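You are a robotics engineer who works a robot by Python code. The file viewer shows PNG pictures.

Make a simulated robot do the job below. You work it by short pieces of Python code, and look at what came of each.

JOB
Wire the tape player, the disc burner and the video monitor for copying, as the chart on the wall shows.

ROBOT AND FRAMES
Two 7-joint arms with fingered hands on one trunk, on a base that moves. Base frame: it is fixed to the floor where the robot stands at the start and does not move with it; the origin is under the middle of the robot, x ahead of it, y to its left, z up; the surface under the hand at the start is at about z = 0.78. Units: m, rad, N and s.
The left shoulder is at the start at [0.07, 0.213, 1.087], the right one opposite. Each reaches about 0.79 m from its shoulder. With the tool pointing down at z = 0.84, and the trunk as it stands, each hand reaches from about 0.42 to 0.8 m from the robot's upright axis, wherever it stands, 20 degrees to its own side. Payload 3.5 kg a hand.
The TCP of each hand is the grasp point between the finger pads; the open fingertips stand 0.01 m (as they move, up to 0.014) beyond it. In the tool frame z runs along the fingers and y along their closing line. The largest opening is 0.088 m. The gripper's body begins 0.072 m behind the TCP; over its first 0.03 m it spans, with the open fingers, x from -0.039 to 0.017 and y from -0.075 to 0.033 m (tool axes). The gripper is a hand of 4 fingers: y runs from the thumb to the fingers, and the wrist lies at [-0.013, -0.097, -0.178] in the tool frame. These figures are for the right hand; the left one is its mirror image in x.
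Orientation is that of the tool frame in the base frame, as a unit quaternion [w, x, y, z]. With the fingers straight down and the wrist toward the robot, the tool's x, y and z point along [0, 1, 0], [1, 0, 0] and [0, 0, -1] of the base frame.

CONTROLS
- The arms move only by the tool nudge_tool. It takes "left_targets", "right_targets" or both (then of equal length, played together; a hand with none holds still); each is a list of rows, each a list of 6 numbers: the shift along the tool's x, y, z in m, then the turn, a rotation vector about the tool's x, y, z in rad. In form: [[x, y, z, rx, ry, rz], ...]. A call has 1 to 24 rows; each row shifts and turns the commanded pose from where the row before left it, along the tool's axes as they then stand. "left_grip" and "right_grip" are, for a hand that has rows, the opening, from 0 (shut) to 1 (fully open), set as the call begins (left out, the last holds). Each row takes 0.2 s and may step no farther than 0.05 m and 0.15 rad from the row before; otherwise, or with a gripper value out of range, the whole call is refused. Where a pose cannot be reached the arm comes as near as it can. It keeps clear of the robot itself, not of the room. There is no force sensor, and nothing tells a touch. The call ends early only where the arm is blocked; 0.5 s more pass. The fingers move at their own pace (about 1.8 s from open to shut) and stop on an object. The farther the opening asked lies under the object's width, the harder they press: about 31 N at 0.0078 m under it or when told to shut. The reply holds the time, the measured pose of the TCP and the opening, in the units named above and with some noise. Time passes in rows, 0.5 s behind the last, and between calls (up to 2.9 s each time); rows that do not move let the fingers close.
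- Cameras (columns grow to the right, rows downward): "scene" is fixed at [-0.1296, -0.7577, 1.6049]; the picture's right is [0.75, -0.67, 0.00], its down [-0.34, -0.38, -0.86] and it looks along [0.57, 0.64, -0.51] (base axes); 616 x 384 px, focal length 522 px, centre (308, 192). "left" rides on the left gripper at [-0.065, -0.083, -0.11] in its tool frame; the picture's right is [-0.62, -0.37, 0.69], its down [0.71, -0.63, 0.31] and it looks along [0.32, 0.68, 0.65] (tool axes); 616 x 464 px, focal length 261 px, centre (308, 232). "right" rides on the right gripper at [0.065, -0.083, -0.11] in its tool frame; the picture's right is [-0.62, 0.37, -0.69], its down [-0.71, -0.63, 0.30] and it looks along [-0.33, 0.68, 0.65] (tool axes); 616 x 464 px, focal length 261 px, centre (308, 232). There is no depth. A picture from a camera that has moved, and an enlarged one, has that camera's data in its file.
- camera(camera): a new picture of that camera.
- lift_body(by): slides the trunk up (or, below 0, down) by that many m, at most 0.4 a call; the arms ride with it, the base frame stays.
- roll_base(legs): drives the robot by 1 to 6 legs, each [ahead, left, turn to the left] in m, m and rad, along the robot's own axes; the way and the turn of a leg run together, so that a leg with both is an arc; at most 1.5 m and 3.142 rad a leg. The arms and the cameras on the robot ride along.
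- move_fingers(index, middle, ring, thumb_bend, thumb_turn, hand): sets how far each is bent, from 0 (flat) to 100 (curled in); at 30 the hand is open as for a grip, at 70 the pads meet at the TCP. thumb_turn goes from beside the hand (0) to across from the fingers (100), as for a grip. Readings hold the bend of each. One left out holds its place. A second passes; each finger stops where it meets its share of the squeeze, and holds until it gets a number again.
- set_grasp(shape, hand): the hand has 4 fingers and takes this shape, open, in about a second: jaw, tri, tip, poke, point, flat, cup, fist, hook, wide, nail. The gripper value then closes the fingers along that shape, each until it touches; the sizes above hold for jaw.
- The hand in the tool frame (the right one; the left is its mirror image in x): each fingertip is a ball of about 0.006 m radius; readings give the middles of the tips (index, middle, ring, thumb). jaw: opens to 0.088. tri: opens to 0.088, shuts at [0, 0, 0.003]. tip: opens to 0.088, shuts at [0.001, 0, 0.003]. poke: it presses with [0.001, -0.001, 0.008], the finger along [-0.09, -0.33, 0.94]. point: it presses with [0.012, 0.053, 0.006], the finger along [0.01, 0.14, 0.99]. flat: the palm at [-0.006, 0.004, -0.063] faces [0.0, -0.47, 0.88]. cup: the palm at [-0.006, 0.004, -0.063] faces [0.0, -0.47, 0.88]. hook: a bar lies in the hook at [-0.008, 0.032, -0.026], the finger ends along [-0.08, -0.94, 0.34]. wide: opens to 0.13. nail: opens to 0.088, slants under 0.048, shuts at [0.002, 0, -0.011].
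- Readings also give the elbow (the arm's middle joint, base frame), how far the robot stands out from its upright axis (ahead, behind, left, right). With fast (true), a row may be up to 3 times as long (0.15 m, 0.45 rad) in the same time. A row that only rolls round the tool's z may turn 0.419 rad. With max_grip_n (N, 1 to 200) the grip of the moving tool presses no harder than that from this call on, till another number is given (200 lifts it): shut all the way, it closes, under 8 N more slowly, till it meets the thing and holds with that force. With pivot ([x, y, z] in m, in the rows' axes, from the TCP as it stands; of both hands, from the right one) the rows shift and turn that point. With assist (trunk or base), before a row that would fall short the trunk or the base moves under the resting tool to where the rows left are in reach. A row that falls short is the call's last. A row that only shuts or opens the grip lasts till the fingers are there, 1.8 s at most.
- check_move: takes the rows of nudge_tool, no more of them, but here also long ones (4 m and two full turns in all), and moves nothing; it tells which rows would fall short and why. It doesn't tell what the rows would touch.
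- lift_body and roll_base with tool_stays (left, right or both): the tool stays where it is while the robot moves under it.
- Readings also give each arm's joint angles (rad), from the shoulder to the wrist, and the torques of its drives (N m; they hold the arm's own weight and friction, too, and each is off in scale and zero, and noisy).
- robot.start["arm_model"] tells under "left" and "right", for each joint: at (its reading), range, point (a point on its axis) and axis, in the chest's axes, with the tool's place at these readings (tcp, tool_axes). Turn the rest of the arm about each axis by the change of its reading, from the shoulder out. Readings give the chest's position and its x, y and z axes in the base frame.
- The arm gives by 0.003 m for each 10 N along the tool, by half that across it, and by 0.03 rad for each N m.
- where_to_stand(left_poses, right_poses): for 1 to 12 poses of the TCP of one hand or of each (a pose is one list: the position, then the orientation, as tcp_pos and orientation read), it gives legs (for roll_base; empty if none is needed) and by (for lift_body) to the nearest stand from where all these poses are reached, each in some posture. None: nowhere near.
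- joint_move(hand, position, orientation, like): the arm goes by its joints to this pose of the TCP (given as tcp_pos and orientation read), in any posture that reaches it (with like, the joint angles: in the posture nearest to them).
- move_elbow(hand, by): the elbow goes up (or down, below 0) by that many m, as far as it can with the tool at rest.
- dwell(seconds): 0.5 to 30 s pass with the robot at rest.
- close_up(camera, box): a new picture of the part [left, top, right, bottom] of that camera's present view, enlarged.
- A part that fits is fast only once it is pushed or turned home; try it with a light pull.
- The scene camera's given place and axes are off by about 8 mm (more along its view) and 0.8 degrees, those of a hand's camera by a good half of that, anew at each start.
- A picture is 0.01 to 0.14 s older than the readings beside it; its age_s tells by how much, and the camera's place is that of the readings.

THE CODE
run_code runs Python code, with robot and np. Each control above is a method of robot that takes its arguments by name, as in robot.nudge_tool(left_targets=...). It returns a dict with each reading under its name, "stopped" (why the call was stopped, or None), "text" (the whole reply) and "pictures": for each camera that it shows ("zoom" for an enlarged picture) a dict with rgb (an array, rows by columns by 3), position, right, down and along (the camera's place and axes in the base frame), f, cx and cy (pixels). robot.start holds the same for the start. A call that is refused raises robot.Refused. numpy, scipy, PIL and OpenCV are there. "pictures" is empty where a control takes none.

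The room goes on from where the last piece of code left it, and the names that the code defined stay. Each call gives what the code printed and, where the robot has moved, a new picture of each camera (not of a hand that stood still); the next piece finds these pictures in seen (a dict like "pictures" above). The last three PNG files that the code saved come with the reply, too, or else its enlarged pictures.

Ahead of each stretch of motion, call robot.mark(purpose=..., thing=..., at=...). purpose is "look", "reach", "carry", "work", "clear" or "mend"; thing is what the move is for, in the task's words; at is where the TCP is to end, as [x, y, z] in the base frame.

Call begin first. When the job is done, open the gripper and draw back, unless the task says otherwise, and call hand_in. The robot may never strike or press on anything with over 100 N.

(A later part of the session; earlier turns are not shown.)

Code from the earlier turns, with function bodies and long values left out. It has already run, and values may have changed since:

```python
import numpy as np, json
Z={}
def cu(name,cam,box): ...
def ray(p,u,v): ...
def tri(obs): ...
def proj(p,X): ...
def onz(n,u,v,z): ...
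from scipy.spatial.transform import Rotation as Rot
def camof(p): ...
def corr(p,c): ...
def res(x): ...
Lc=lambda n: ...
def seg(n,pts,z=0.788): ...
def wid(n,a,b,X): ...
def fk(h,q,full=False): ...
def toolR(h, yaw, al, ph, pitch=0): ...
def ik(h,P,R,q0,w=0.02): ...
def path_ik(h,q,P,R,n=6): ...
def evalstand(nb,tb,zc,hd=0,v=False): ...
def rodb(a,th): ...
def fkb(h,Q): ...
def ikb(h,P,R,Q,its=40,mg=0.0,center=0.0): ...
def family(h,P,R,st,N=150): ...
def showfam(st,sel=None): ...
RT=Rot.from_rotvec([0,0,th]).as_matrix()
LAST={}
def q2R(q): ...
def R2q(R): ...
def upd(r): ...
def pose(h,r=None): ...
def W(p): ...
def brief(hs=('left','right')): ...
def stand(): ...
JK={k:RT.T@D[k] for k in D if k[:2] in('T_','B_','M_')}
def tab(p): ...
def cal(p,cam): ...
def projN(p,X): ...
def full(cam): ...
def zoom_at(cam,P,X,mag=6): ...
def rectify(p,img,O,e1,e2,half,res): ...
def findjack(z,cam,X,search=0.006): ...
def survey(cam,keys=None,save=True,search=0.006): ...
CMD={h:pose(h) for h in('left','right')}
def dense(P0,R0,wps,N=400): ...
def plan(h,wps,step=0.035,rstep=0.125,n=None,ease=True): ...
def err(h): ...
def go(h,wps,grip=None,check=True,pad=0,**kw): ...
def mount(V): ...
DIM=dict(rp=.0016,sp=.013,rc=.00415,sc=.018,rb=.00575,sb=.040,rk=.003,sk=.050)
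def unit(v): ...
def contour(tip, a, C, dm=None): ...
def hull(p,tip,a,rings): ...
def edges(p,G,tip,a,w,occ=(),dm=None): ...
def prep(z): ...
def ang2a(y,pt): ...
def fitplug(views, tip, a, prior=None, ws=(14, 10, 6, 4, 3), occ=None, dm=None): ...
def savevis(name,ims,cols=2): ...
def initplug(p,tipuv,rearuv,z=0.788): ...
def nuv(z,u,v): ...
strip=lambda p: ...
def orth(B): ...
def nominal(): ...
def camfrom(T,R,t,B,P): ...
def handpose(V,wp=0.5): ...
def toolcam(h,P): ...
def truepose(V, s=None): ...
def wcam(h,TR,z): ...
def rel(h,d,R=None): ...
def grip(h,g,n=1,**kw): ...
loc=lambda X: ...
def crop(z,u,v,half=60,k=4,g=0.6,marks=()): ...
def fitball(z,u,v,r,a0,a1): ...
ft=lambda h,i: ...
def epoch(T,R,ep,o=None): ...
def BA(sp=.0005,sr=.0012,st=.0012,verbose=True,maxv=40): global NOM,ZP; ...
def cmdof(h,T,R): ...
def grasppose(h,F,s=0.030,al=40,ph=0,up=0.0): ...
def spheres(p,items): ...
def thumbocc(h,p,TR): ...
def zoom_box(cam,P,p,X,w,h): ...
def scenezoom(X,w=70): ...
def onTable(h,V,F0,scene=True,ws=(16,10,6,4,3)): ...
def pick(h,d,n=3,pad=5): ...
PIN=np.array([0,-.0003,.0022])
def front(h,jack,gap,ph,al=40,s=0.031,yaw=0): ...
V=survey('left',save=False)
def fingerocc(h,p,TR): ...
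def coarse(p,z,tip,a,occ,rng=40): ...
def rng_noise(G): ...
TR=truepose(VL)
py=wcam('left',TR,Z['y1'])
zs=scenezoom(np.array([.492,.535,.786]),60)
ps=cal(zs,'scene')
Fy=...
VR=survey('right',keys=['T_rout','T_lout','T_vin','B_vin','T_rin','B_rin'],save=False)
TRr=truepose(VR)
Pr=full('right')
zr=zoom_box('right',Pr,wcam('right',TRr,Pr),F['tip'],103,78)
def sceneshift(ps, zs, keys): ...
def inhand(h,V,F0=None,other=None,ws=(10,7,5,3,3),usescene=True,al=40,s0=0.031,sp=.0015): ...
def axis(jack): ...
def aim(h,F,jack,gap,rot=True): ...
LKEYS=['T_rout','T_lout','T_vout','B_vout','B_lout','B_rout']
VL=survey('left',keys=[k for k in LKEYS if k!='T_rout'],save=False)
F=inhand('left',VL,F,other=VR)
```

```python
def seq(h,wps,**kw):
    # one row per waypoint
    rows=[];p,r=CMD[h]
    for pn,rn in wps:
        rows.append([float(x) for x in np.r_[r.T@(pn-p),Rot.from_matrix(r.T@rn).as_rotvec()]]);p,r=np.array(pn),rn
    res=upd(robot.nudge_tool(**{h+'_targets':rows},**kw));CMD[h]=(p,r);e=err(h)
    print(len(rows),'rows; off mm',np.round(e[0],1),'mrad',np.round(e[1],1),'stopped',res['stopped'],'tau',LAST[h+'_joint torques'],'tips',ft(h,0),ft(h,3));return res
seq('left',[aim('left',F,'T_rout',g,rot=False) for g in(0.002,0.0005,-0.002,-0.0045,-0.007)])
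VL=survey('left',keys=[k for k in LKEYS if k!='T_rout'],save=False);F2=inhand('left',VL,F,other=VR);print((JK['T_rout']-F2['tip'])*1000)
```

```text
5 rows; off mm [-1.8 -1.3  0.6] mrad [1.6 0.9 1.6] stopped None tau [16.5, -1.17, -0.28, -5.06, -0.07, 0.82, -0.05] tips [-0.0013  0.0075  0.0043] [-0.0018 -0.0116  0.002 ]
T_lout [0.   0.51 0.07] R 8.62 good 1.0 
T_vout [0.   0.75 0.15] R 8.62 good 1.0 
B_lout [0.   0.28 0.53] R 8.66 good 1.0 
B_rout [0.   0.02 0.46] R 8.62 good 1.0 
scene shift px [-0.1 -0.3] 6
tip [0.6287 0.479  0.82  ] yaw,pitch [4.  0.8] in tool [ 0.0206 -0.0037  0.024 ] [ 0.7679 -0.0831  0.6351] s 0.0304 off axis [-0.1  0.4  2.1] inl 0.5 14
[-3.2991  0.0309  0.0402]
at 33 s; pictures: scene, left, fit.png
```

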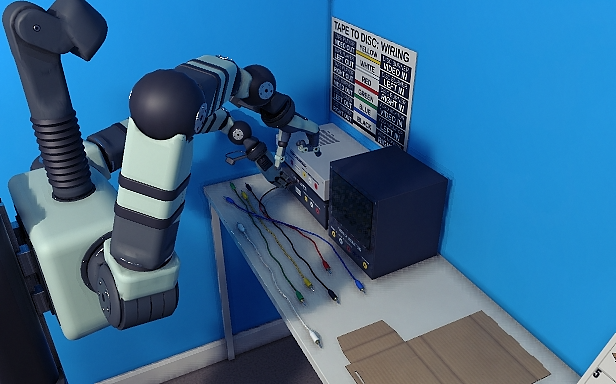

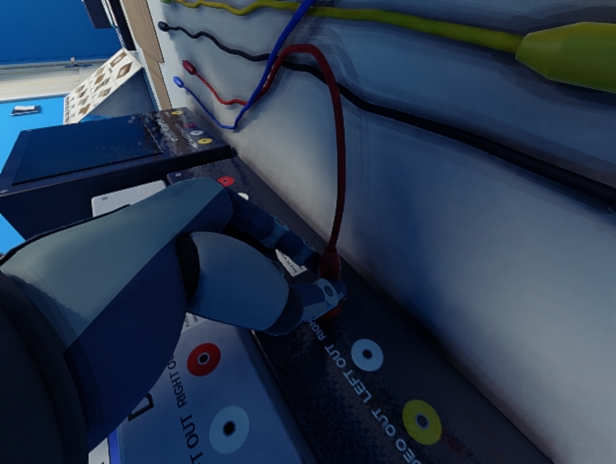

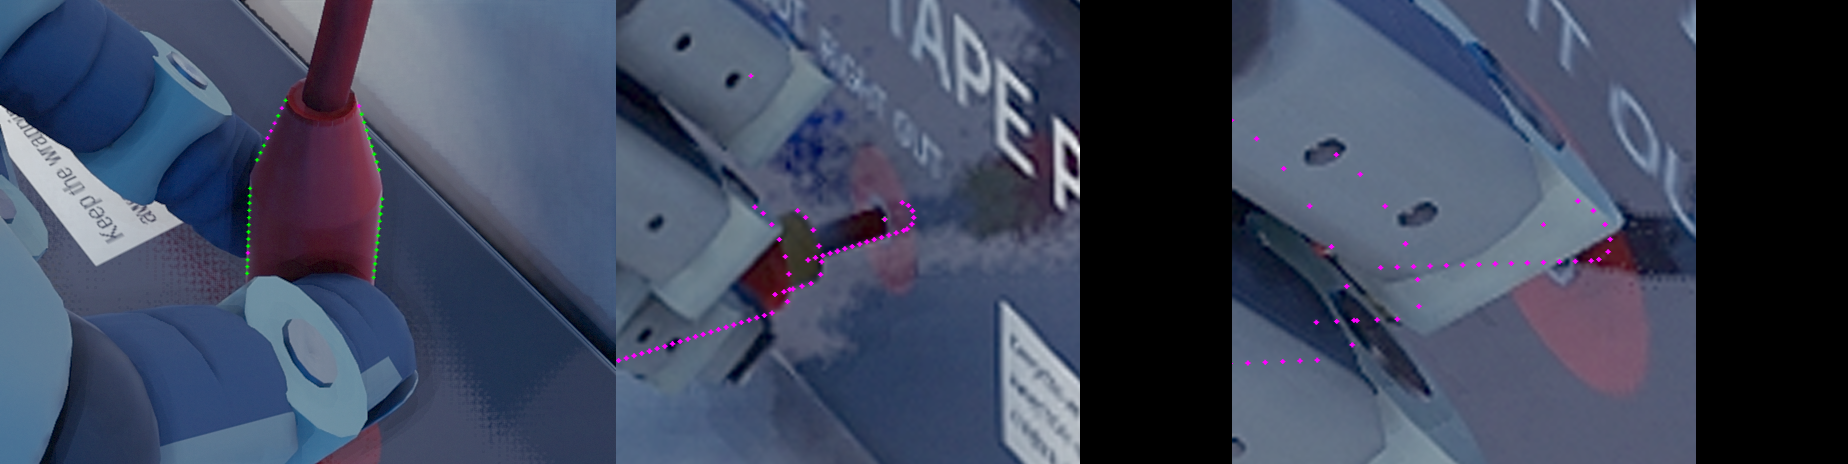

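```python
ax=axis('T_rout')
seq('left',[rel('left',[0.0005,.0018,.0004])]+[rel('left',np.array([0,.002,.0004])+ax*d) for d in(.002,.004,.006)],max_grip_n=12,left_grip=0.0)
VL=survey('left',keys=[k for k in LKEYS if k!='T_rout'],save=False)
def seated(h,V,jack,F0,scene=True):
    # plug partly in the jack: its axis runs through the hole
    TR=truepose(V);a=TR[1]@F0['al'];tip=TR[0]+TR[1]@F0['tl'];J=JK[jack]
    P=full(h);z=zoom_box(h,P,wcam(h,TR,P),tip-0.036*a,103,78);p=wcam(h,TR,z);vs=[(p,z)];oc=[thumbocc(h,p,TR)]
    tip=tip+coarse(p,z,tip,a,oc[0]);m=TR[0]+TR[1]@(0.5*(ft(h,0)+ft(h,3)))
    def prior(t,a):d=J-t;e=m-t;return np.r_[(d-(d@a)*a)/.0004,(e-(e@a)*a)/.002]
    F=fitplug(vs,tip,a,ws=(10,7,5,3,3),occ=oc,prior=prior);F['TR']=TR;F['tl']=TR[1].T@(F['tip']-TR[0]);F['al']=TR[1].T@F['a'];F['depth']=(F['tip']-J)@axis(jack)
    print('depth mm',round(F['depth']*1000,1),'yaw,pitch',np.round(np.degrees([np.arctan2(F['a'][1],F['a'][0]),np.arcsin(F['a'][2])]),1),'in tool',F['tl'],'hand',TR[0],'pinch-jack',np.round((m-J)*1000,1),'inl',round(F['inl'],2),F['n'])
    ims=[F['vis'][0]]
    if scene:
        zs=scenezoom(J,70);ps=cal(zs,'scene');u,v=projN(ps,J-0.006*axis(jack));X=contour(F['tip'],F['a'],ps['position'])[0];ims.append(crop(zs,u,v,77,3,marks=[(*q,.15) for q in projN(ps,X)[::3]]))
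    savevis('fit',ims,3);return F
F2=seated('left',VL,'T_rout',F2)
```

```text
4 rows; off mm [-3.7 -0.5  2. ] mrad [1.6 0.9 1.6] stopped None tau [16.4, -1.41, 0.39, -5.63, 0.04, 0.92, -0.07] tips [-0.0046  0.0066  0.0049] [-0.0006 -0.0099  0.0024]
T_lout [0.   0.12 0.65] R 8.5 good 1.0 
T_vout [ 0.   -0.12  0.62] R 8.51 good 1.0 
B_lout [0.   0.22 0.13] R 8.54 good 1.0 
B_rout [0.   0.47 0.14] R 8.5 good 1.0 
depth mm 5.9 yaw,pitch [-3.4  0.3] in tool [ 0.0187 -0.0004  0.0231] hand [0.6022 0.4777 0.8258] pinch-jack [-22.9   1.2   1.8] inl 0.92 48
at 34 s; pictures: scene, left, fit.png
```

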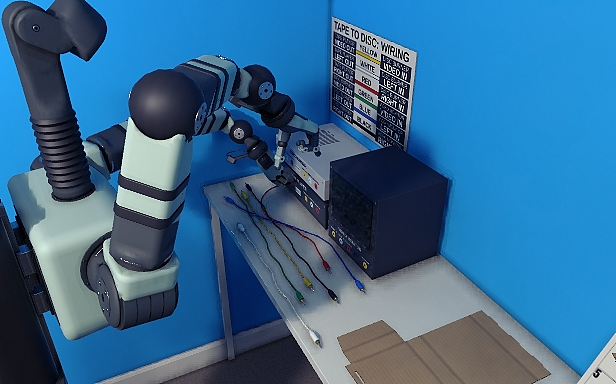

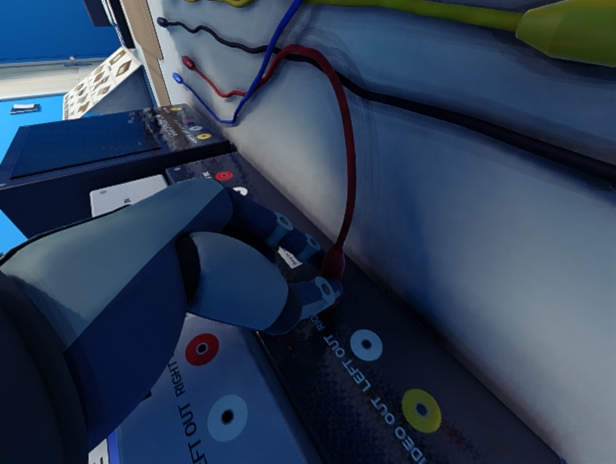

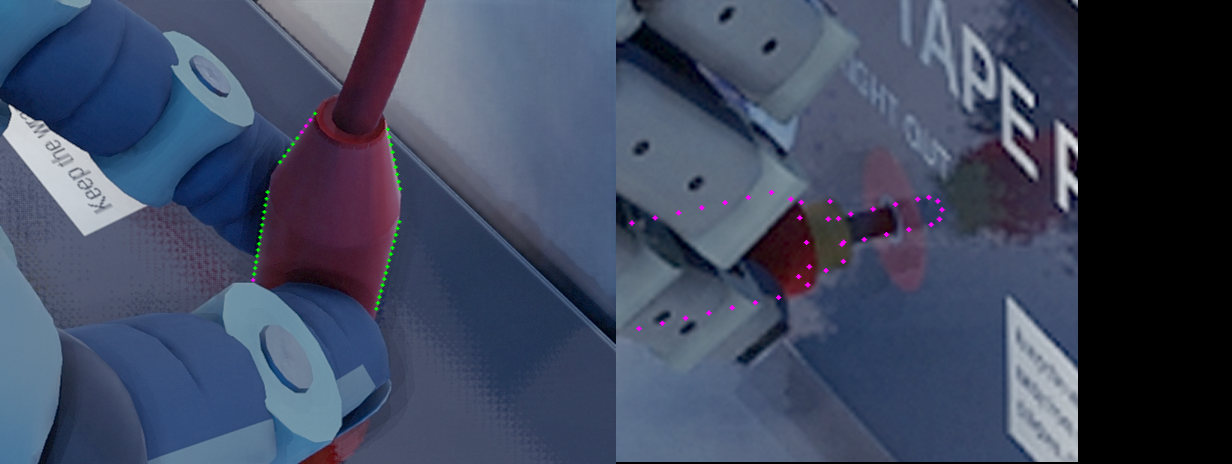

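```python
seq('left',[rel('left',np.array([0,-.0005,0])+ax*d) for d in(.002,.004,.006,.008)])
VL=survey('left',keys=[k for k in LKEYS if k!='T_rout'],save=False);F2=seated('left',VL,'T_rout',F2)
```

```text
4 rows; off mm [-5.8 -1.4  2.4] mrad [1.  5.3 2.1] stopped None tau [17.29, -1.17, 1.01, -6.85, 1.1, 1.88, -0.34] tips [-0.0009  0.0072  0.004 ] [-0.0043 -0.01    0.0023]
T_lout [ 0.   -0.01  0.61] R 8.54 good 1.0 
T_vout [ 0.   -0.12  0.62] R 8.53 good 1.0 
B_lout [0.   0.01 0.39] R 8.58 good 1.0 
B_rout [0.   0.09 0.38] R 8.54 good 1.0 
depth mm 8.7 yaw,pitch [-1.3  1.5] in tool [ 0.0165 -0.0013  0.0214] hand [0.6078 0.4768 0.8261] pinch-jack [-17.6  -0.    2.4] inl 0.98 45
at 35 s; pictures: scene, left, fit.png
```

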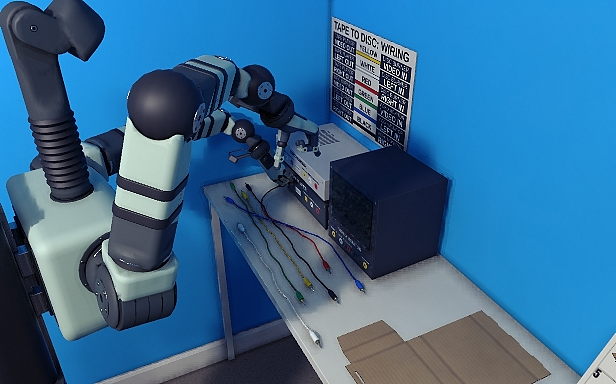

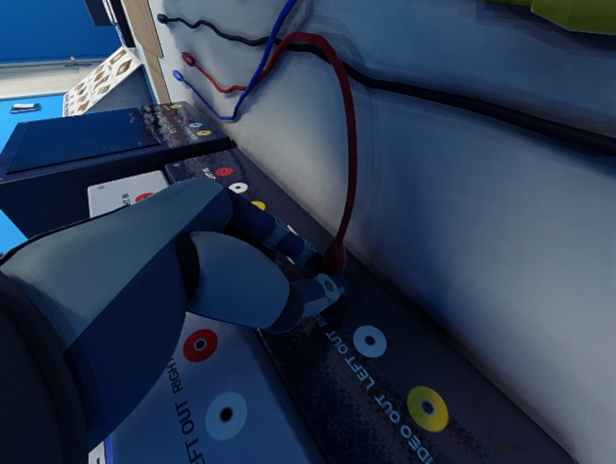

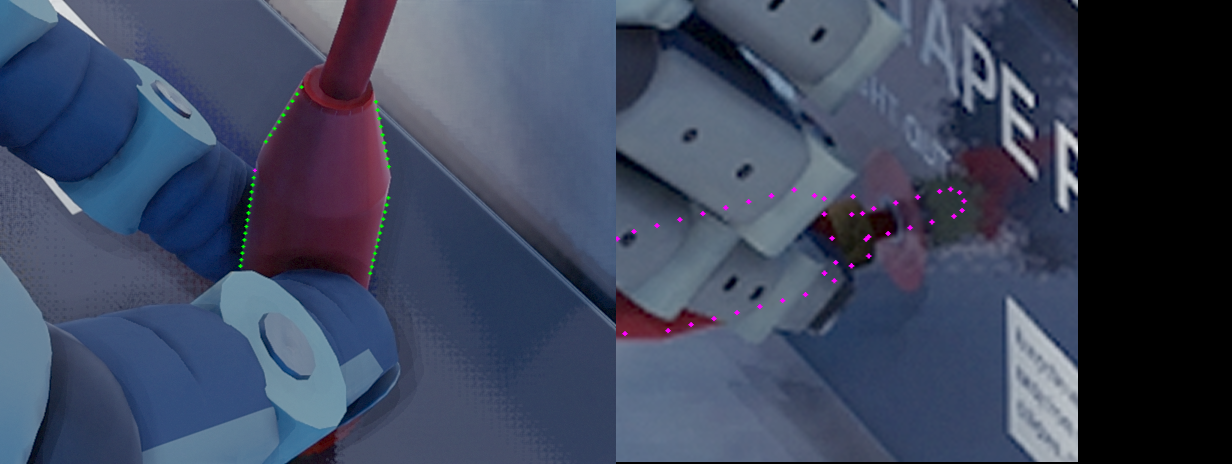

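```python
def force(h,tau0,tau=None):
    q=np.array(LAST[h+'_joint angles']);T,A,pts,axs=fk(h,q,True);Cx=RT.T@np.array(LAST['chest axes']).T
    J=np.cross(axs,T+A@PIN-pts)@Cx.T;d=np.array(tau if tau is not None else LAST[h+'_joint torques'])-tau0
    w=1/np.array([.8,.6,.5,.4,.12,.12,.06]);f=np.linalg.lstsq(J*w[:,None],d*w,rcond=None)[0];return f,d-J@f
tau0=np.array([16.6,-1.32,-0.77,-3.77,-0.35,0.32,0.03])
for t in([16.5,-1.17,-0.28,-5.06,-0.07,0.82,-0.05],[16.4,-1.41,0.39,-5.63,0.04,0.92,-0.07],None):print(force('left',tau0,t))
print(LAST['left_fingertips'],LAST['left_bend'],LAST['left_finger_gap'])
zs=scenezoom(JK['T_rout']+[-.01,0,.012],55);TO=truepose(VR);Po=full('right');zo=zoom_box('right',Po,wcam('right',TO,Po),JK['T_rout']+[-.01,0,.01],103,78)
savevis('k',[(255*(z['rgb']/255.)**.6).astype('u1') for z in(zs,zo)])
```

```text
(array([2.5951, 0.3775, 0.8107]), array([-1.2764,  0.4138,  0.097 , -0.5121, -0.0275,  0.0261,  0.0105]))
(array([3.6623, 0.3198, 0.7663]), array([-1.6225,  0.4021,  0.6063, -0.8748, -0.011 , -0.0358,  0.0205]))
(array([10.7535,  1.9876,  0.1311]), array([-2.2521,  0.9896,  0.7156, -0.7579, -0.0558,  0.0052, -0.0428]))
[[-0.0009, 0.0072, 0.004], [0.0075, -0.0023, -0.0489], [0.0207, -0.0042, -0.0552], [-0.0043, -0.01, 0.0023]] [67.0, 100.0, 100.0, 65.0, 100.0] 0.0053
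at 35 s; pictures: k.png
```

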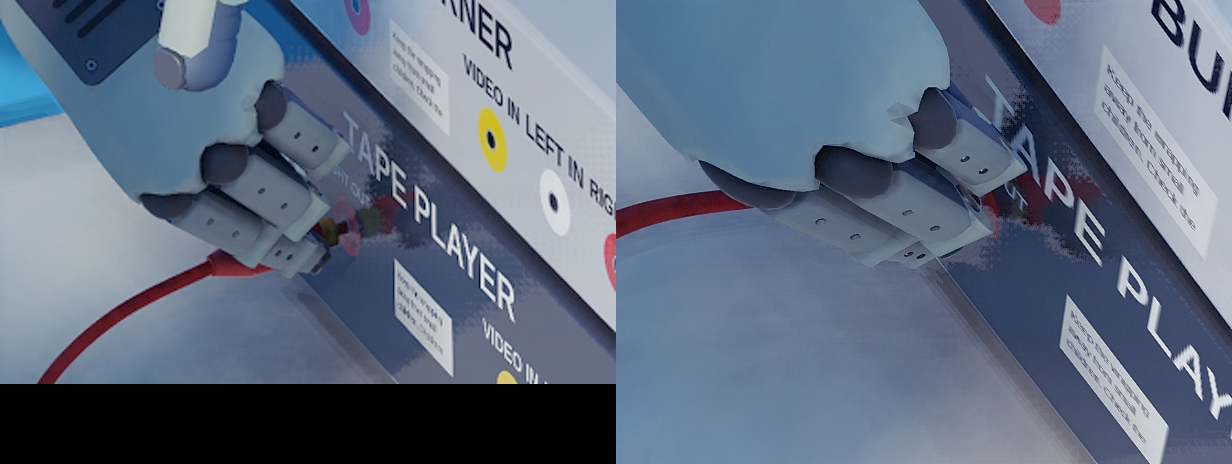

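```python
ps=cal(zs,'scene');po=wcam('right',TO,zo);TR=F2['TR']
for nm,a,b in(('ringPIP',(349,150),(411,172)),('midPIP',(330,207),(375,232)),('ringscrew',(314,148),(366,172))):
    X,e=tri([(ps,*a),(po,*b)]);print(nm,X,loc(X),e,'to panel mm',(JK['T_rout'][0]-X[0])*1000)
```

```text
ringPIP [0.6128 0.4463 0.8644] [ 0.0318  0.0218 -0.0306] [0.8, 0.8] to panel mm 12.6606790566961
midPIP [0.6052 0.4436 0.8499] [ 0.0173  0.0275 -0.0247] [0.3, 0.3] to panel mm 20.27962060199251
ringscrew [0.5995 0.4398 0.8714] [ 0.0268  0.0268 -0.0453] [0.3, 0.3] to panel mm 25.98259514654233
at 35 s; pictures: none, as the robot has not moved
```

```python
seq('left',[rel('left',[0,0,0])]*2+[rel('left',np.array([0,.0,-.0006])+ax*d) for d in(.0015,.003,.0045,.006)],max_grip_n=25,left_grip=0.0)
print(force('left',tau0)[0],LAST['left_finger_gap'])
VL=survey('left',keys=[k for k in LKEYS if k!='T_rout'],save=False);F2=seated('left',VL,'T_rout',F2)
```

```text
6 rows; off mm [-3.  -4.2  7.5] mrad [ 2.9 -3.2 -0.8] stopped None tau [13.87, 1.1, -0.46, -5.18, 1.47, 0.63, -0.23] tips [-0.0016 -0.0025  0.001 ] [ 0.0018 -0.0007 -0.0009]
[ 6.9596  5.0908 -3.9117] 0.001
T_lout [ 0.   -0.19  0.73] R 8.55 good 1.0 
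T_vout [ 0.   -0.26  0.76] R 8.55 good 1.0 
B_lout [ 0.   -0.21  0.59] R 8.58 good 1.0 
B_rout [ 0.   -0.16  0.57] R 8.55 good 1.0 
depth mm 6.2 yaw,pitch [ -4.1 -19. ] in tool [ 0.0037 -0.0027  0.0195] hand [0.6163 0.4737 0.8302] pinch-jack [-9.  -3.8 10.5] inl 0.63 46
at 37 s; pictures: scene, left, fit.png
```

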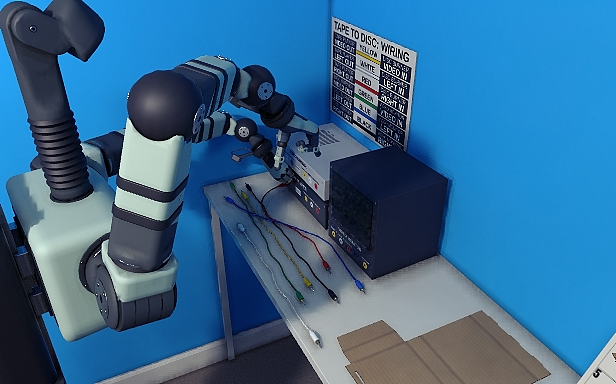

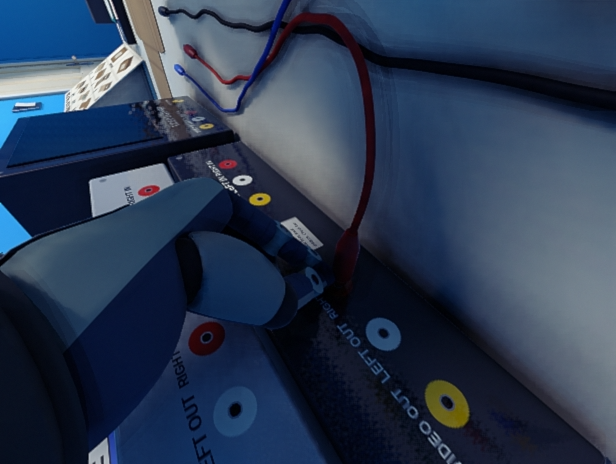

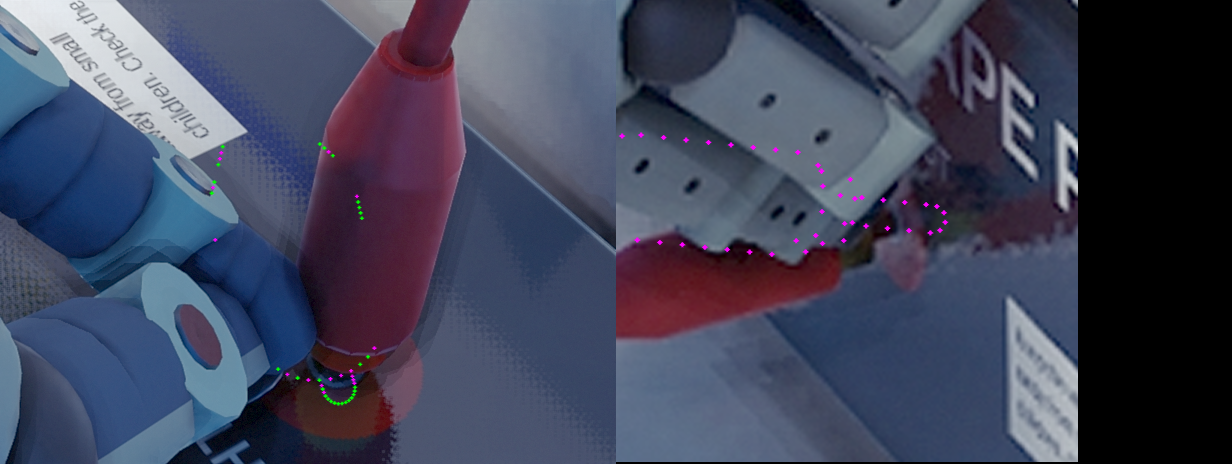

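```python
robot.mark(purpose="mend",thing="red plug in the tape player's RIGHT OUT",at=W(JK['T_rout']+[-.036,0,.014]))
Tcur=CMD['left'][0]
seq('left',[rel('left',[-.006,-.001,.006]),rel('left',[-.016,-.001,.009]),rel('left',[-.026,-.001,.009])],max_grip_n=7,left_grip=0.22)
VL=survey('left',keys=[k for k in LKEYS if k!='T_rout'],save=False)
def injack(h,V,jack,depth=0.009,a0=None,scene=True,other=None,ws=(14,10,7,5,3,3)):
    TR=truepose(V);J=JK[jack];ax=axis(jack);a=ax if a0 is None else a0;tip=J+depth*a
    P=full(h);z=zoom_box(h,P,wcam(h,TR,P),tip-0.030*a,120,90);p=wcam(h,TR,z);vs=[(p,z)];oc=[thumbocc(h,p,TR)]
    tip=tip+0.7*coarse(p,z,tip,a,oc[0],rng=24)
    if scene:
        zs=scenezoom(J-0.01*a,90);ps=sceneshift(cal(zs,'scene'),zs,[k for k in JK if k!=jack and k not in DONE]);vs.append((ps,zs));oc.append(fingerocc(h,ps,TR))
    for (p2,_),o in zip(vs,oc):o.append(spheres(p2,[(J+.002*ax,.0018),(J+.014*ax,.0022)]))
    def prior(t,a):d=J-t;return (d-(d@a)*a)/.0004
    F=fitplug(vs,tip,a,ws=ws,occ=oc,prior=prior);F['TR']=TR;F['tl']=TR[1].T@(F['tip']-TR[0]);F['al']=TR[1].T@F['a'];F['depth']=(F['tip']-J)@ax
    m=TR[0]+TR[1]@PIN
    print('depth mm',round(F['depth']*1000,1),'yaw,pitch',np.round(np.degrees([np.arctan2(F['a'][1],F['a'][0]),np.arcsin(F['a'][2])]),1),'hand',TR[0],'pinch-jack',np.round((m-J)*1000,1),'true-cmd',np.round((TR[0]-CMD[h][0])*1000,1),'inl',round(F['inl'],2),F['n'])
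    ims=[F['vis'][0]]
    if scene:u,v=projN(ps,J-0.012*ax);X=contour(F['tip'],F['a'],ps['position'])[0];ims.append(crop(zs,u,v,77,3,marks=[(*q,.15) for q in projN(ps,X)[::3]]))
    savevis('fit',ims,3);return F
DONE=[]
F3=injack('left',VL,'T_rout')
```

```text
3 rows; off mm [0.4 0.6 1.8] mrad [-0.7 -5.3 -2.3] stopped None tau [15.53, -0.51, -0.57, -4.14, -0.29, 0.22, 0.07] tips [0.     0.0154 0.002 ] [ 0.0003 -0.0161  0.0014]
T_lout [ 0.   -0.08 -1.73] R 8.58 good 1.0 
T_vout [ 0.   -0.04 -1.73] R 8.57 good 1.0 
B_lout [ 0.   -0.08 -1.65] R 8.61 good 1.0 
B_rout [ 0.   -0.15 -1.65] R 8.57 good 1.0 
scene shift px [-0.1 -0.3] 6
depth mm 9.3 yaw,pitch [-0.7  1.1] hand [0.5932 0.4767 0.8342] pinch-jack [-30.9  -1.7  12.7] true-cmd [0.2 1.2 2.5] inl 1.0 56
at 38 s; pictures: scene, left, fit.png
```

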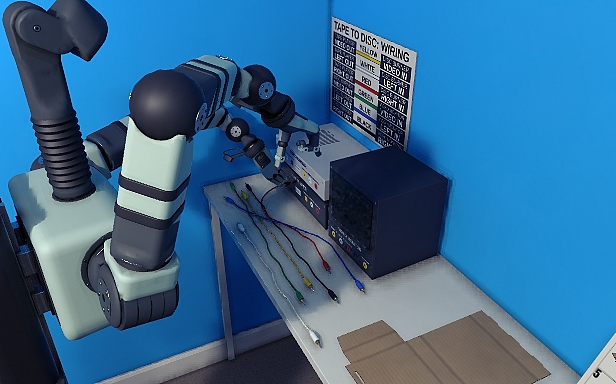

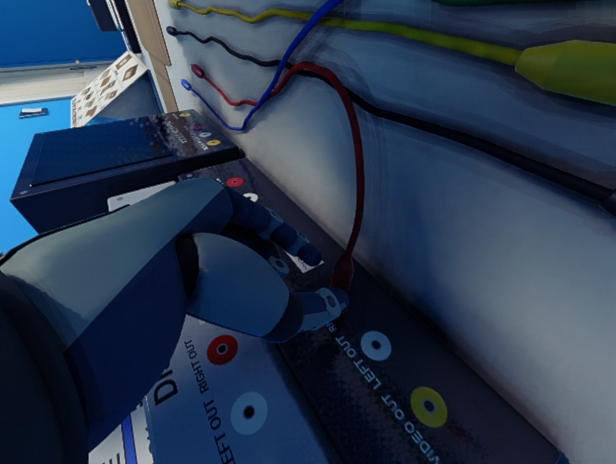

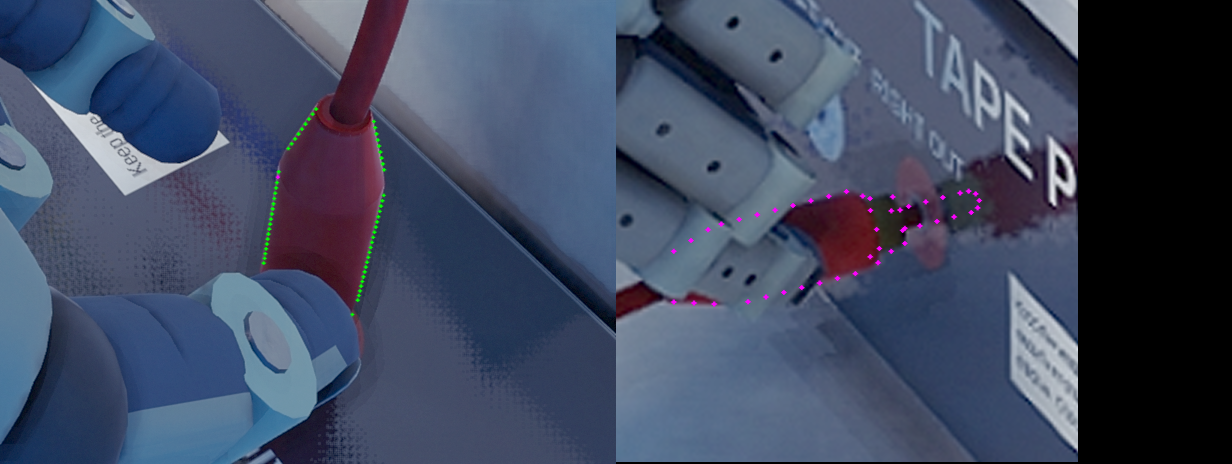

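```python
PINC=np.array([-.0005,-.001,.0028])
def pinch_to(h,TR,X,R=None):
    Rn=TR[1] if R is None else R;sg=1 if h=='left' else -1
    return CMD[h][0]+(X-Rn@(PINC*[sg,1,1])-TR[0]),Rn@TR[1].T@CMD[h][1]
X=F3['tip']-0.0475*F3['a']+[0,0,-.0005]
robot.mark(purpose="work",thing="red plug home in the tape player's RIGHT OUT",at=W(X+[.005,0,.002]))
w=pinch_to('left',F3['TR'],X)
go('left',[w],n=2)
r=grip('left',0,n=4,max_grip_n=10);print(LAST['left_finger_gap'],ft('left',0),ft('left',3),force('left',tau0)[0])
VL=survey('left',keys=[k for k in LKEYS if k!='T_rout'],save=False);F3=injack('left',VL,'T_rout')
```

```text
2 rows; off mm [-0.4  0.5  1. ] mrad [-0.9 -3.5 -2.2] stopped None | []
0.0025 [0.0002 0.0058 0.0034] [ 0.0001 -0.008   0.0015] [ 0.829  -0.2772 -0.5411]
T_lout [ 0.   -0.46  0.58] R 8.58 good 1.0 
T_vout [ 0.   -0.39  0.57] R 8.58 good 1.0 
B_lout [ 0.   -0.46  0.7 ] R 8.62 good 1.0 
B_rout [ 0.   -0.54  0.72] R 8.57 good 1.0 
scene shift px [-0.2 -0.2] 8
depth mm 9.0 yaw,pitch [-0.2  0.7] hand [0.585  0.4776 0.8198] pinch-jack [-39.   -0.8  -1.8] true-cmd [-0.6  0.6  1.7] inl 0.98 55
at 41 s; pictures: scene, left, fit.png
```

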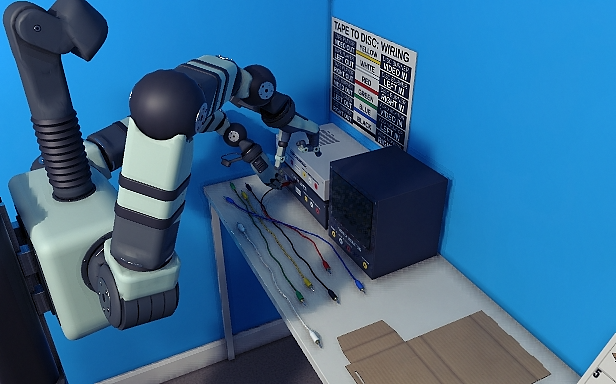

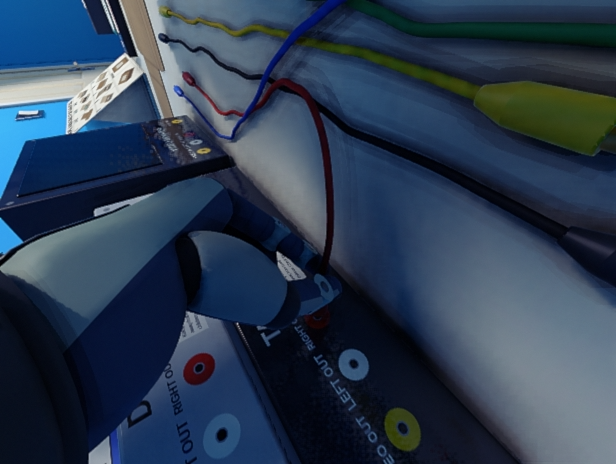

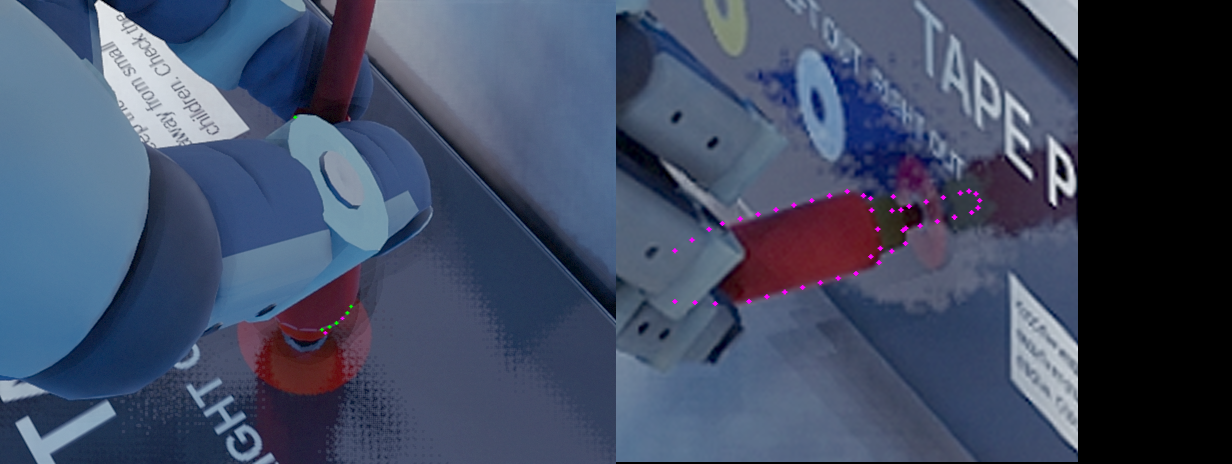

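```python
seq('left',[rel('left',np.array([0,.00012,.00004])*d*1000+ax*d) for d in(.002,.004,.006,.008,.010)])
print(force('left',tau0)[0],LAST['left_finger_gap'])
VL=survey('left',keys=[k for k in LKEYS if k!='T_rout'],save=False);F3=injack('left',VL,'T_rout',depth=.0105)
```

```text
5 rows; off mm [-2.1  2.7 -1.6] mrad [-1.5  4.9  3.3] stopped None tau [19.64, -2.79, 0.92, -7.14, -0.07, 2.15, -0.24] tips [-0.0048  0.002   0.0013] [-0.003  -0.0036  0.0013]
[ 8.0357 -0.9327  3.8996] 0.0016
T_lout [ 0.   -0.53  0.71] R 8.54 good 1.0 
T_vout [ 0.   -0.62  0.65] R 8.54 good 1.0 
B_lout [ 0.   -0.39  0.5 ] R 8.58 good 1.0 
B_rout [ 0.   -0.3   0.55] R 8.53 good 1.0 
scene shift px [-0.1 -0.3] 8
depth mm 10.1 yaw,pitch [-5.8 -0.1] hand [0.5928 0.4808 0.8179] pinch-jack [-31.2   2.4  -3.7] true-cmd [-2.8  2.6 -0.6] inl 1.0 37
at 42 s; pictures: scene, left, fit.png
```

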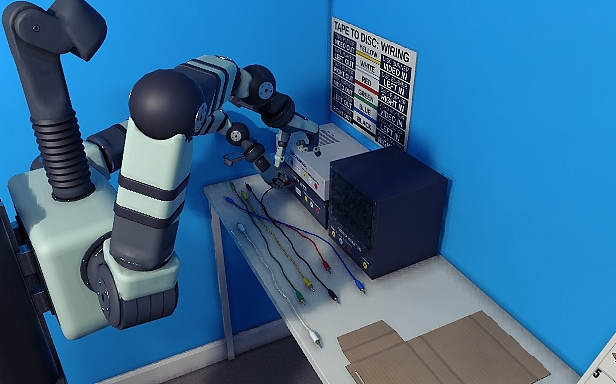

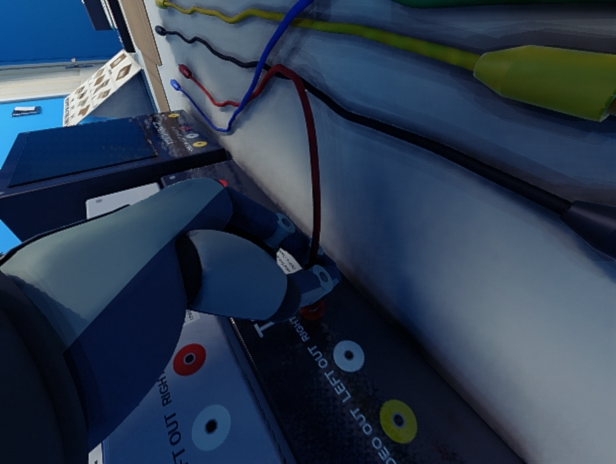

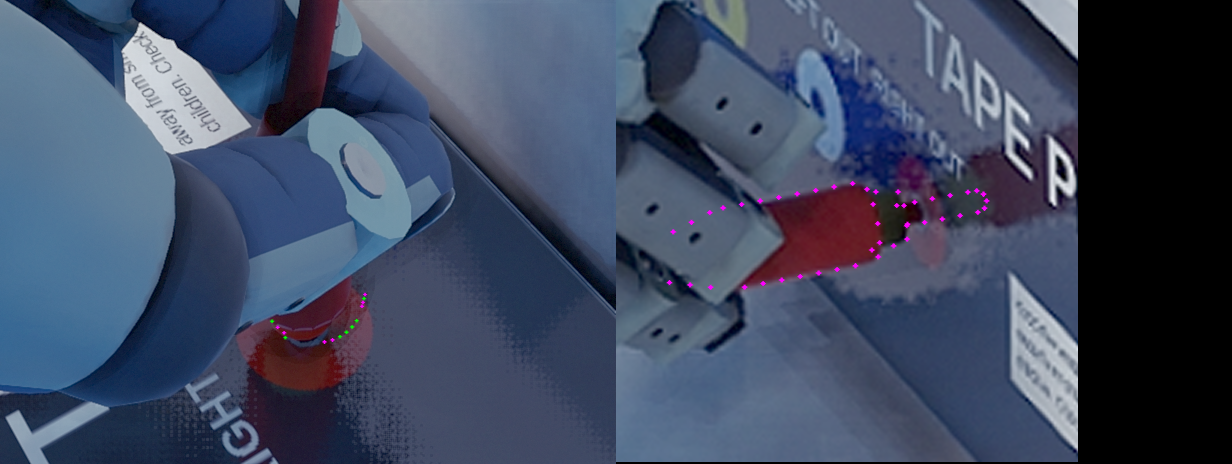

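```python
robot.mark(purpose="mend",thing="red plug home in the tape player's RIGHT OUT",at=W(JK['T_rout']+[-.05,0,.002]))
base=CMD['left'][0].copy()
seq('left',[rel('left',[-.005,-.001,0]),rel('left',[-.010,-.0015,0]),rel('left',[-.013,-.0015,0]),rel('left',[-.020,-.0015,.0008])],left_grip=0.16)
VL=survey('left',keys=[k for k in LKEYS if k!='T_rout'],save=False);F3=injack('left',VL,'T_rout',depth=.009);print(ft('left',0),ft('left',3))
```

```text
4 rows; off mm [-0.5 -0.2  1.3] mrad [-0.7 -5.3 -2.3] stopped None tau [15.95, -1.56, -1.0, -3.89, -0.38, 0.23, 0.05] tips [-0.0001  0.0148  0.0026] [-0.0008 -0.0141  0.0025]
T_lout [0.   0.02 0.68] R 8.53 good 1.0 
T_vout [ 0.   -0.13  0.75] R 8.52 good 1.0 
B_lout [ 0.   -0.03  0.33] R 8.57 good 0.92 
B_rout [0.   0.11 0.27] R 8.53 good 1.0 
scene shift px [-0.2 -0.3] 8
depth mm 9.4 yaw,pitch [-1.  -0.4] hand [0.5757 0.4766 0.8208] pinch-jack [-48.4  -1.8  -0.8] true-cmd [ 0.  -0.1  1.5] inl 1.0 73
[-0.0001  0.0148  0.0026] [-0.0008 -0.0141  0.0025]
at 44 s; pictures: scene, left, fit.png
```

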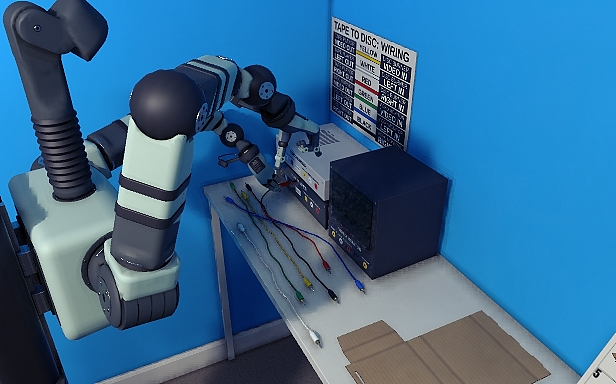

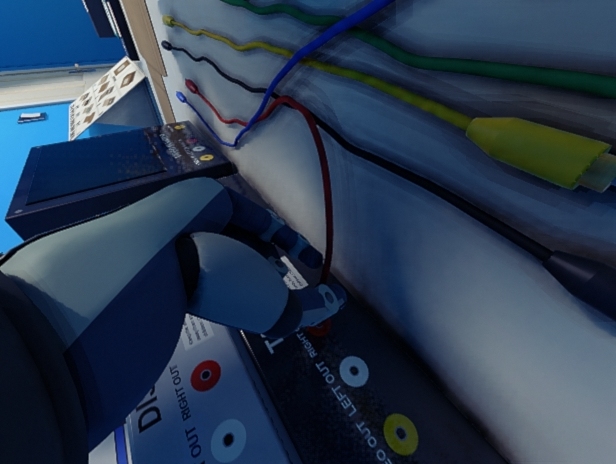

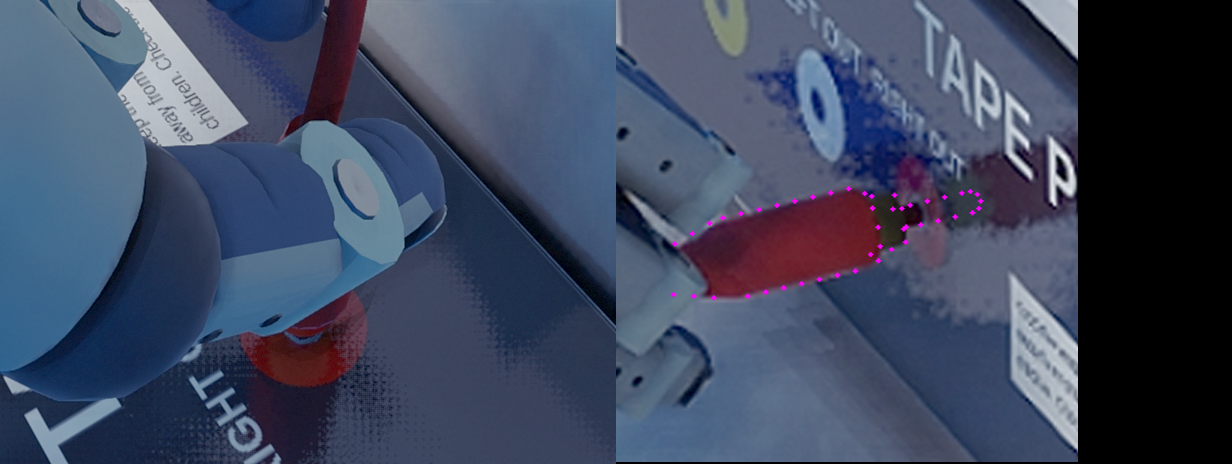

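```python
robot.mark(purpose="work",thing="red plug home in the tape player's RIGHT OUT",at=W(JK['T_rout']+[-.042,0,.002]))
seq('left',[rel('left',[.0005,.0012,.0012])]*6,left_grip=0.0,max_grip_n=10)
VL=survey('left',keys=[k for k in LKEYS if k!='T_rout'],save=False);F3=injack('left',VL,'T_rout',depth=.009)
cu('a','left',[265,215,385,305]);savevis('g',[(255*(Z['a']['rgb']/255.)**.55).astype('u1')]);print(force('left',tau0)[0])
```

```text
6 rows; off mm [-0.9 -0.2  0.6] mrad [-1.  -1.6 -2.1] stopped None tau [16.32, -1.41, -1.03, -4.8, -0.12, 0.71, -0.03] tips [-0.0008  0.0034  0.0043] [-0.0011 -0.0081  0.0044]
T_lout [ 0.   -0.21  0.34] R 8.56 good 1.0 
T_vout [ 0.   -0.22  0.34] R 8.56 good 1.0 
B_lout [ 0.   -0.21  0.33] R 8.6 good 1.0 
B_rout [ 0.   -0.22  0.34] R 8.56 good 1.0 
scene shift px [-0.2 -0.3] 8
depth mm 9.1 yaw,pitch [-2.3  0.7] hand [0.5754 0.4776 0.8218] pinch-jack [-48.6  -0.8   0.2] true-cmd [-0.7 -0.3  1.3] inl 1.0 75
[2.1987 0.4134 0.1399]
at 45 s; pictures: scene, left, fit.png, g.png
```

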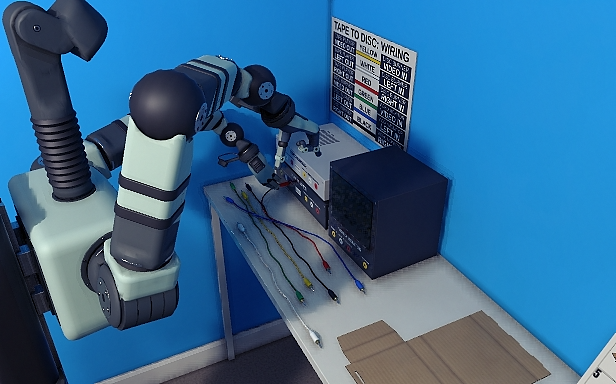

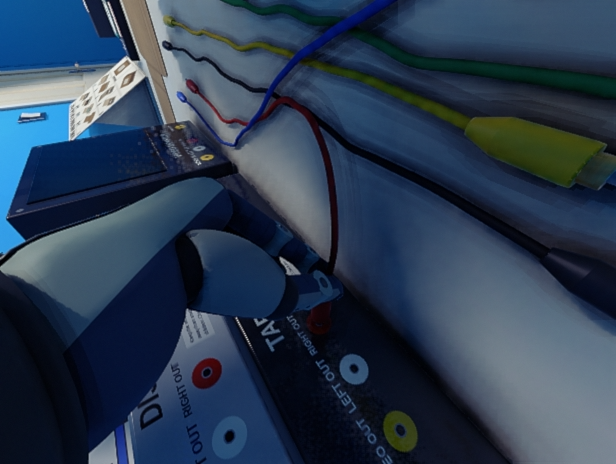

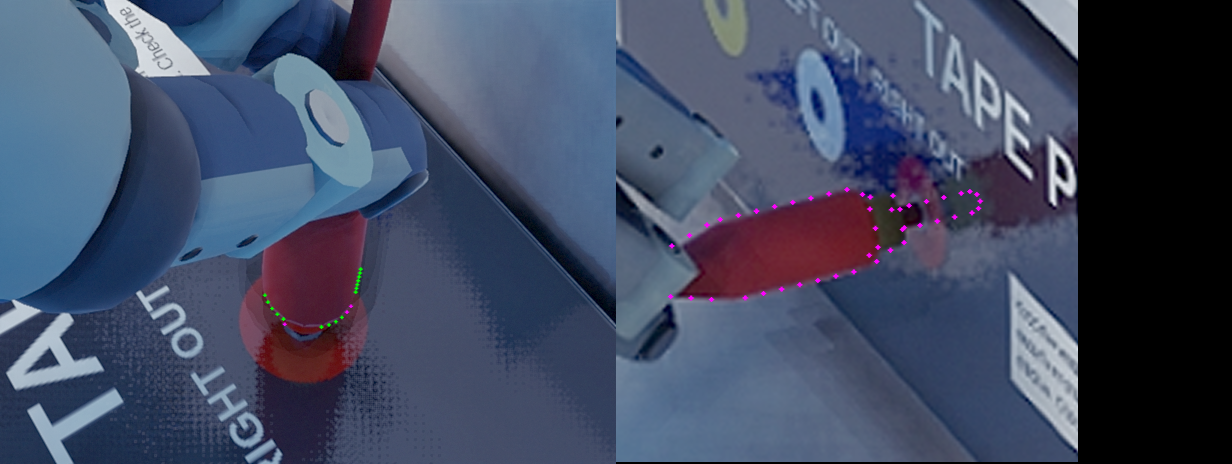

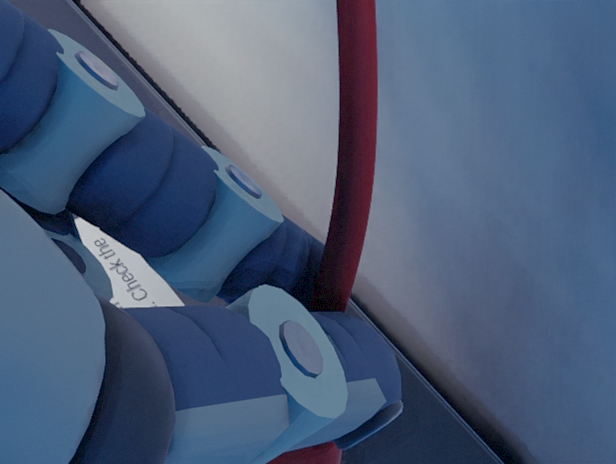

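```python
seq('left',[rel('left',np.array([0,0,.0002])*d*1000+ax*d) for d in(.002,.004,.006,.008)])
print(force('left',tau0)[0],LAST['left_finger_gap'])
VL=survey('left',keys=[k for k in LKEYS if k!='T_rout'],save=False);F3=injack('left',VL,'T_rout',depth=.010)
```

```text
4 rows; off mm [-6.8  0.7  1.5] mrad [-0.9  5.2  1.4] stopped None tau [18.94, -3.64, 0.56, -7.25, 0.44, 2.36, -0.3] tips [-0.0008  0.0034  0.0043] [-0.0011 -0.0081  0.0044]
[11.7975 -0.4828  0.5453] 0.0
T_lout [ 0.   -1.09 -0.32] R 8.55 good 1.0 
T_vout [ 0.   -1.17 -0.3 ] R 8.54 good 1.0 
B_lout [ 0.   -1.09 -0.45] R 8.59 good 1.0 
B_rout [ 0.   -1.07 -0.45] R 8.55 good 1.0 
scene shift px [-0.2 -0.3] 8
depth mm 9.2 yaw,pitch [-3.6 -1.6] hand [0.5784 0.4794 0.8238] pinch-jack [-45.7   1.    2.2] true-cmd [-5.7  1.5  1.7] inl 1.0 70
at 46 s; pictures: scene, left, fit.png
```

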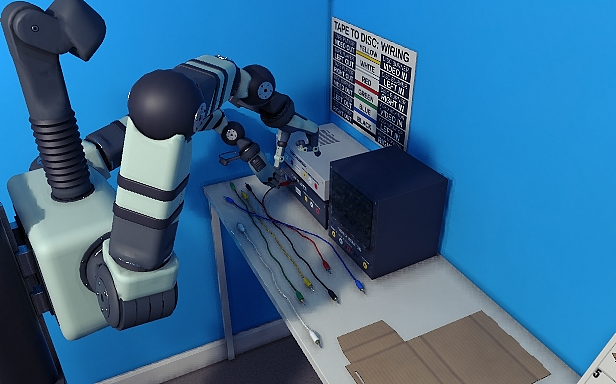

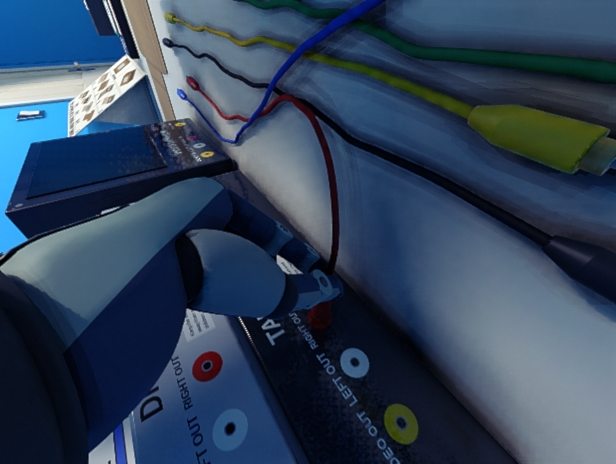

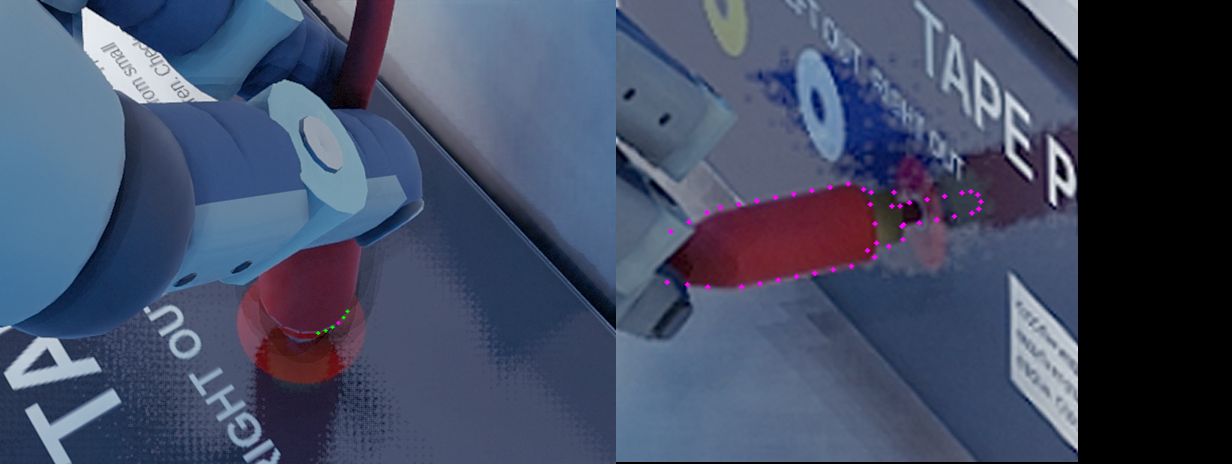

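```python
seq('left',[rel('left',np.array([0,-.002,-.001])*k+ax*d) for k,d in((.7,0),(1,.002),(1,.004),(1,.006))])
print(force('left',tau0)[0],LAST['left_finger_gap'])
VL=survey('left',keys=[k for k in LKEYS if k!='T_rout'],save=False);F3=injack('left',VL,'T_rout',depth=.010)
```

```text
4 rows; off mm [-6.6 -1.3  0. ] mrad [-3.4  4.7  2.6] stopped None tau [19.58, -3.41, 0.59, -7.58, 0.63, 2.85, -0.44] tips [-0.0012  0.0021  0.0024] [-0.001  -0.0103  0.0044]
[13.8023 -0.2221  1.5155] 0.0
T_lout [ 0.    0.75 -1.71] R 8.57 good 1.0 
T_vout [ 0.    0.76 -1.75] R 8.57 good 1.0 
B_lout [ 0.    0.81 -1.66] R 8.6 good 1.0 
B_rout [ 0.    0.83 -1.65] R 8.55 good 1.0 
scene shift px [-0.1 -0.2] 8
depth mm 13.4 yaw,pitch [-1.9 -0.3] hand [0.5841 0.4757 0.822 ] pinch-jack [-40.   -2.7   0.4] true-cmd [-6.  -0.3  0.9] inl 1.0 54
at 48 s; pictures: scene, left, fit.png
```

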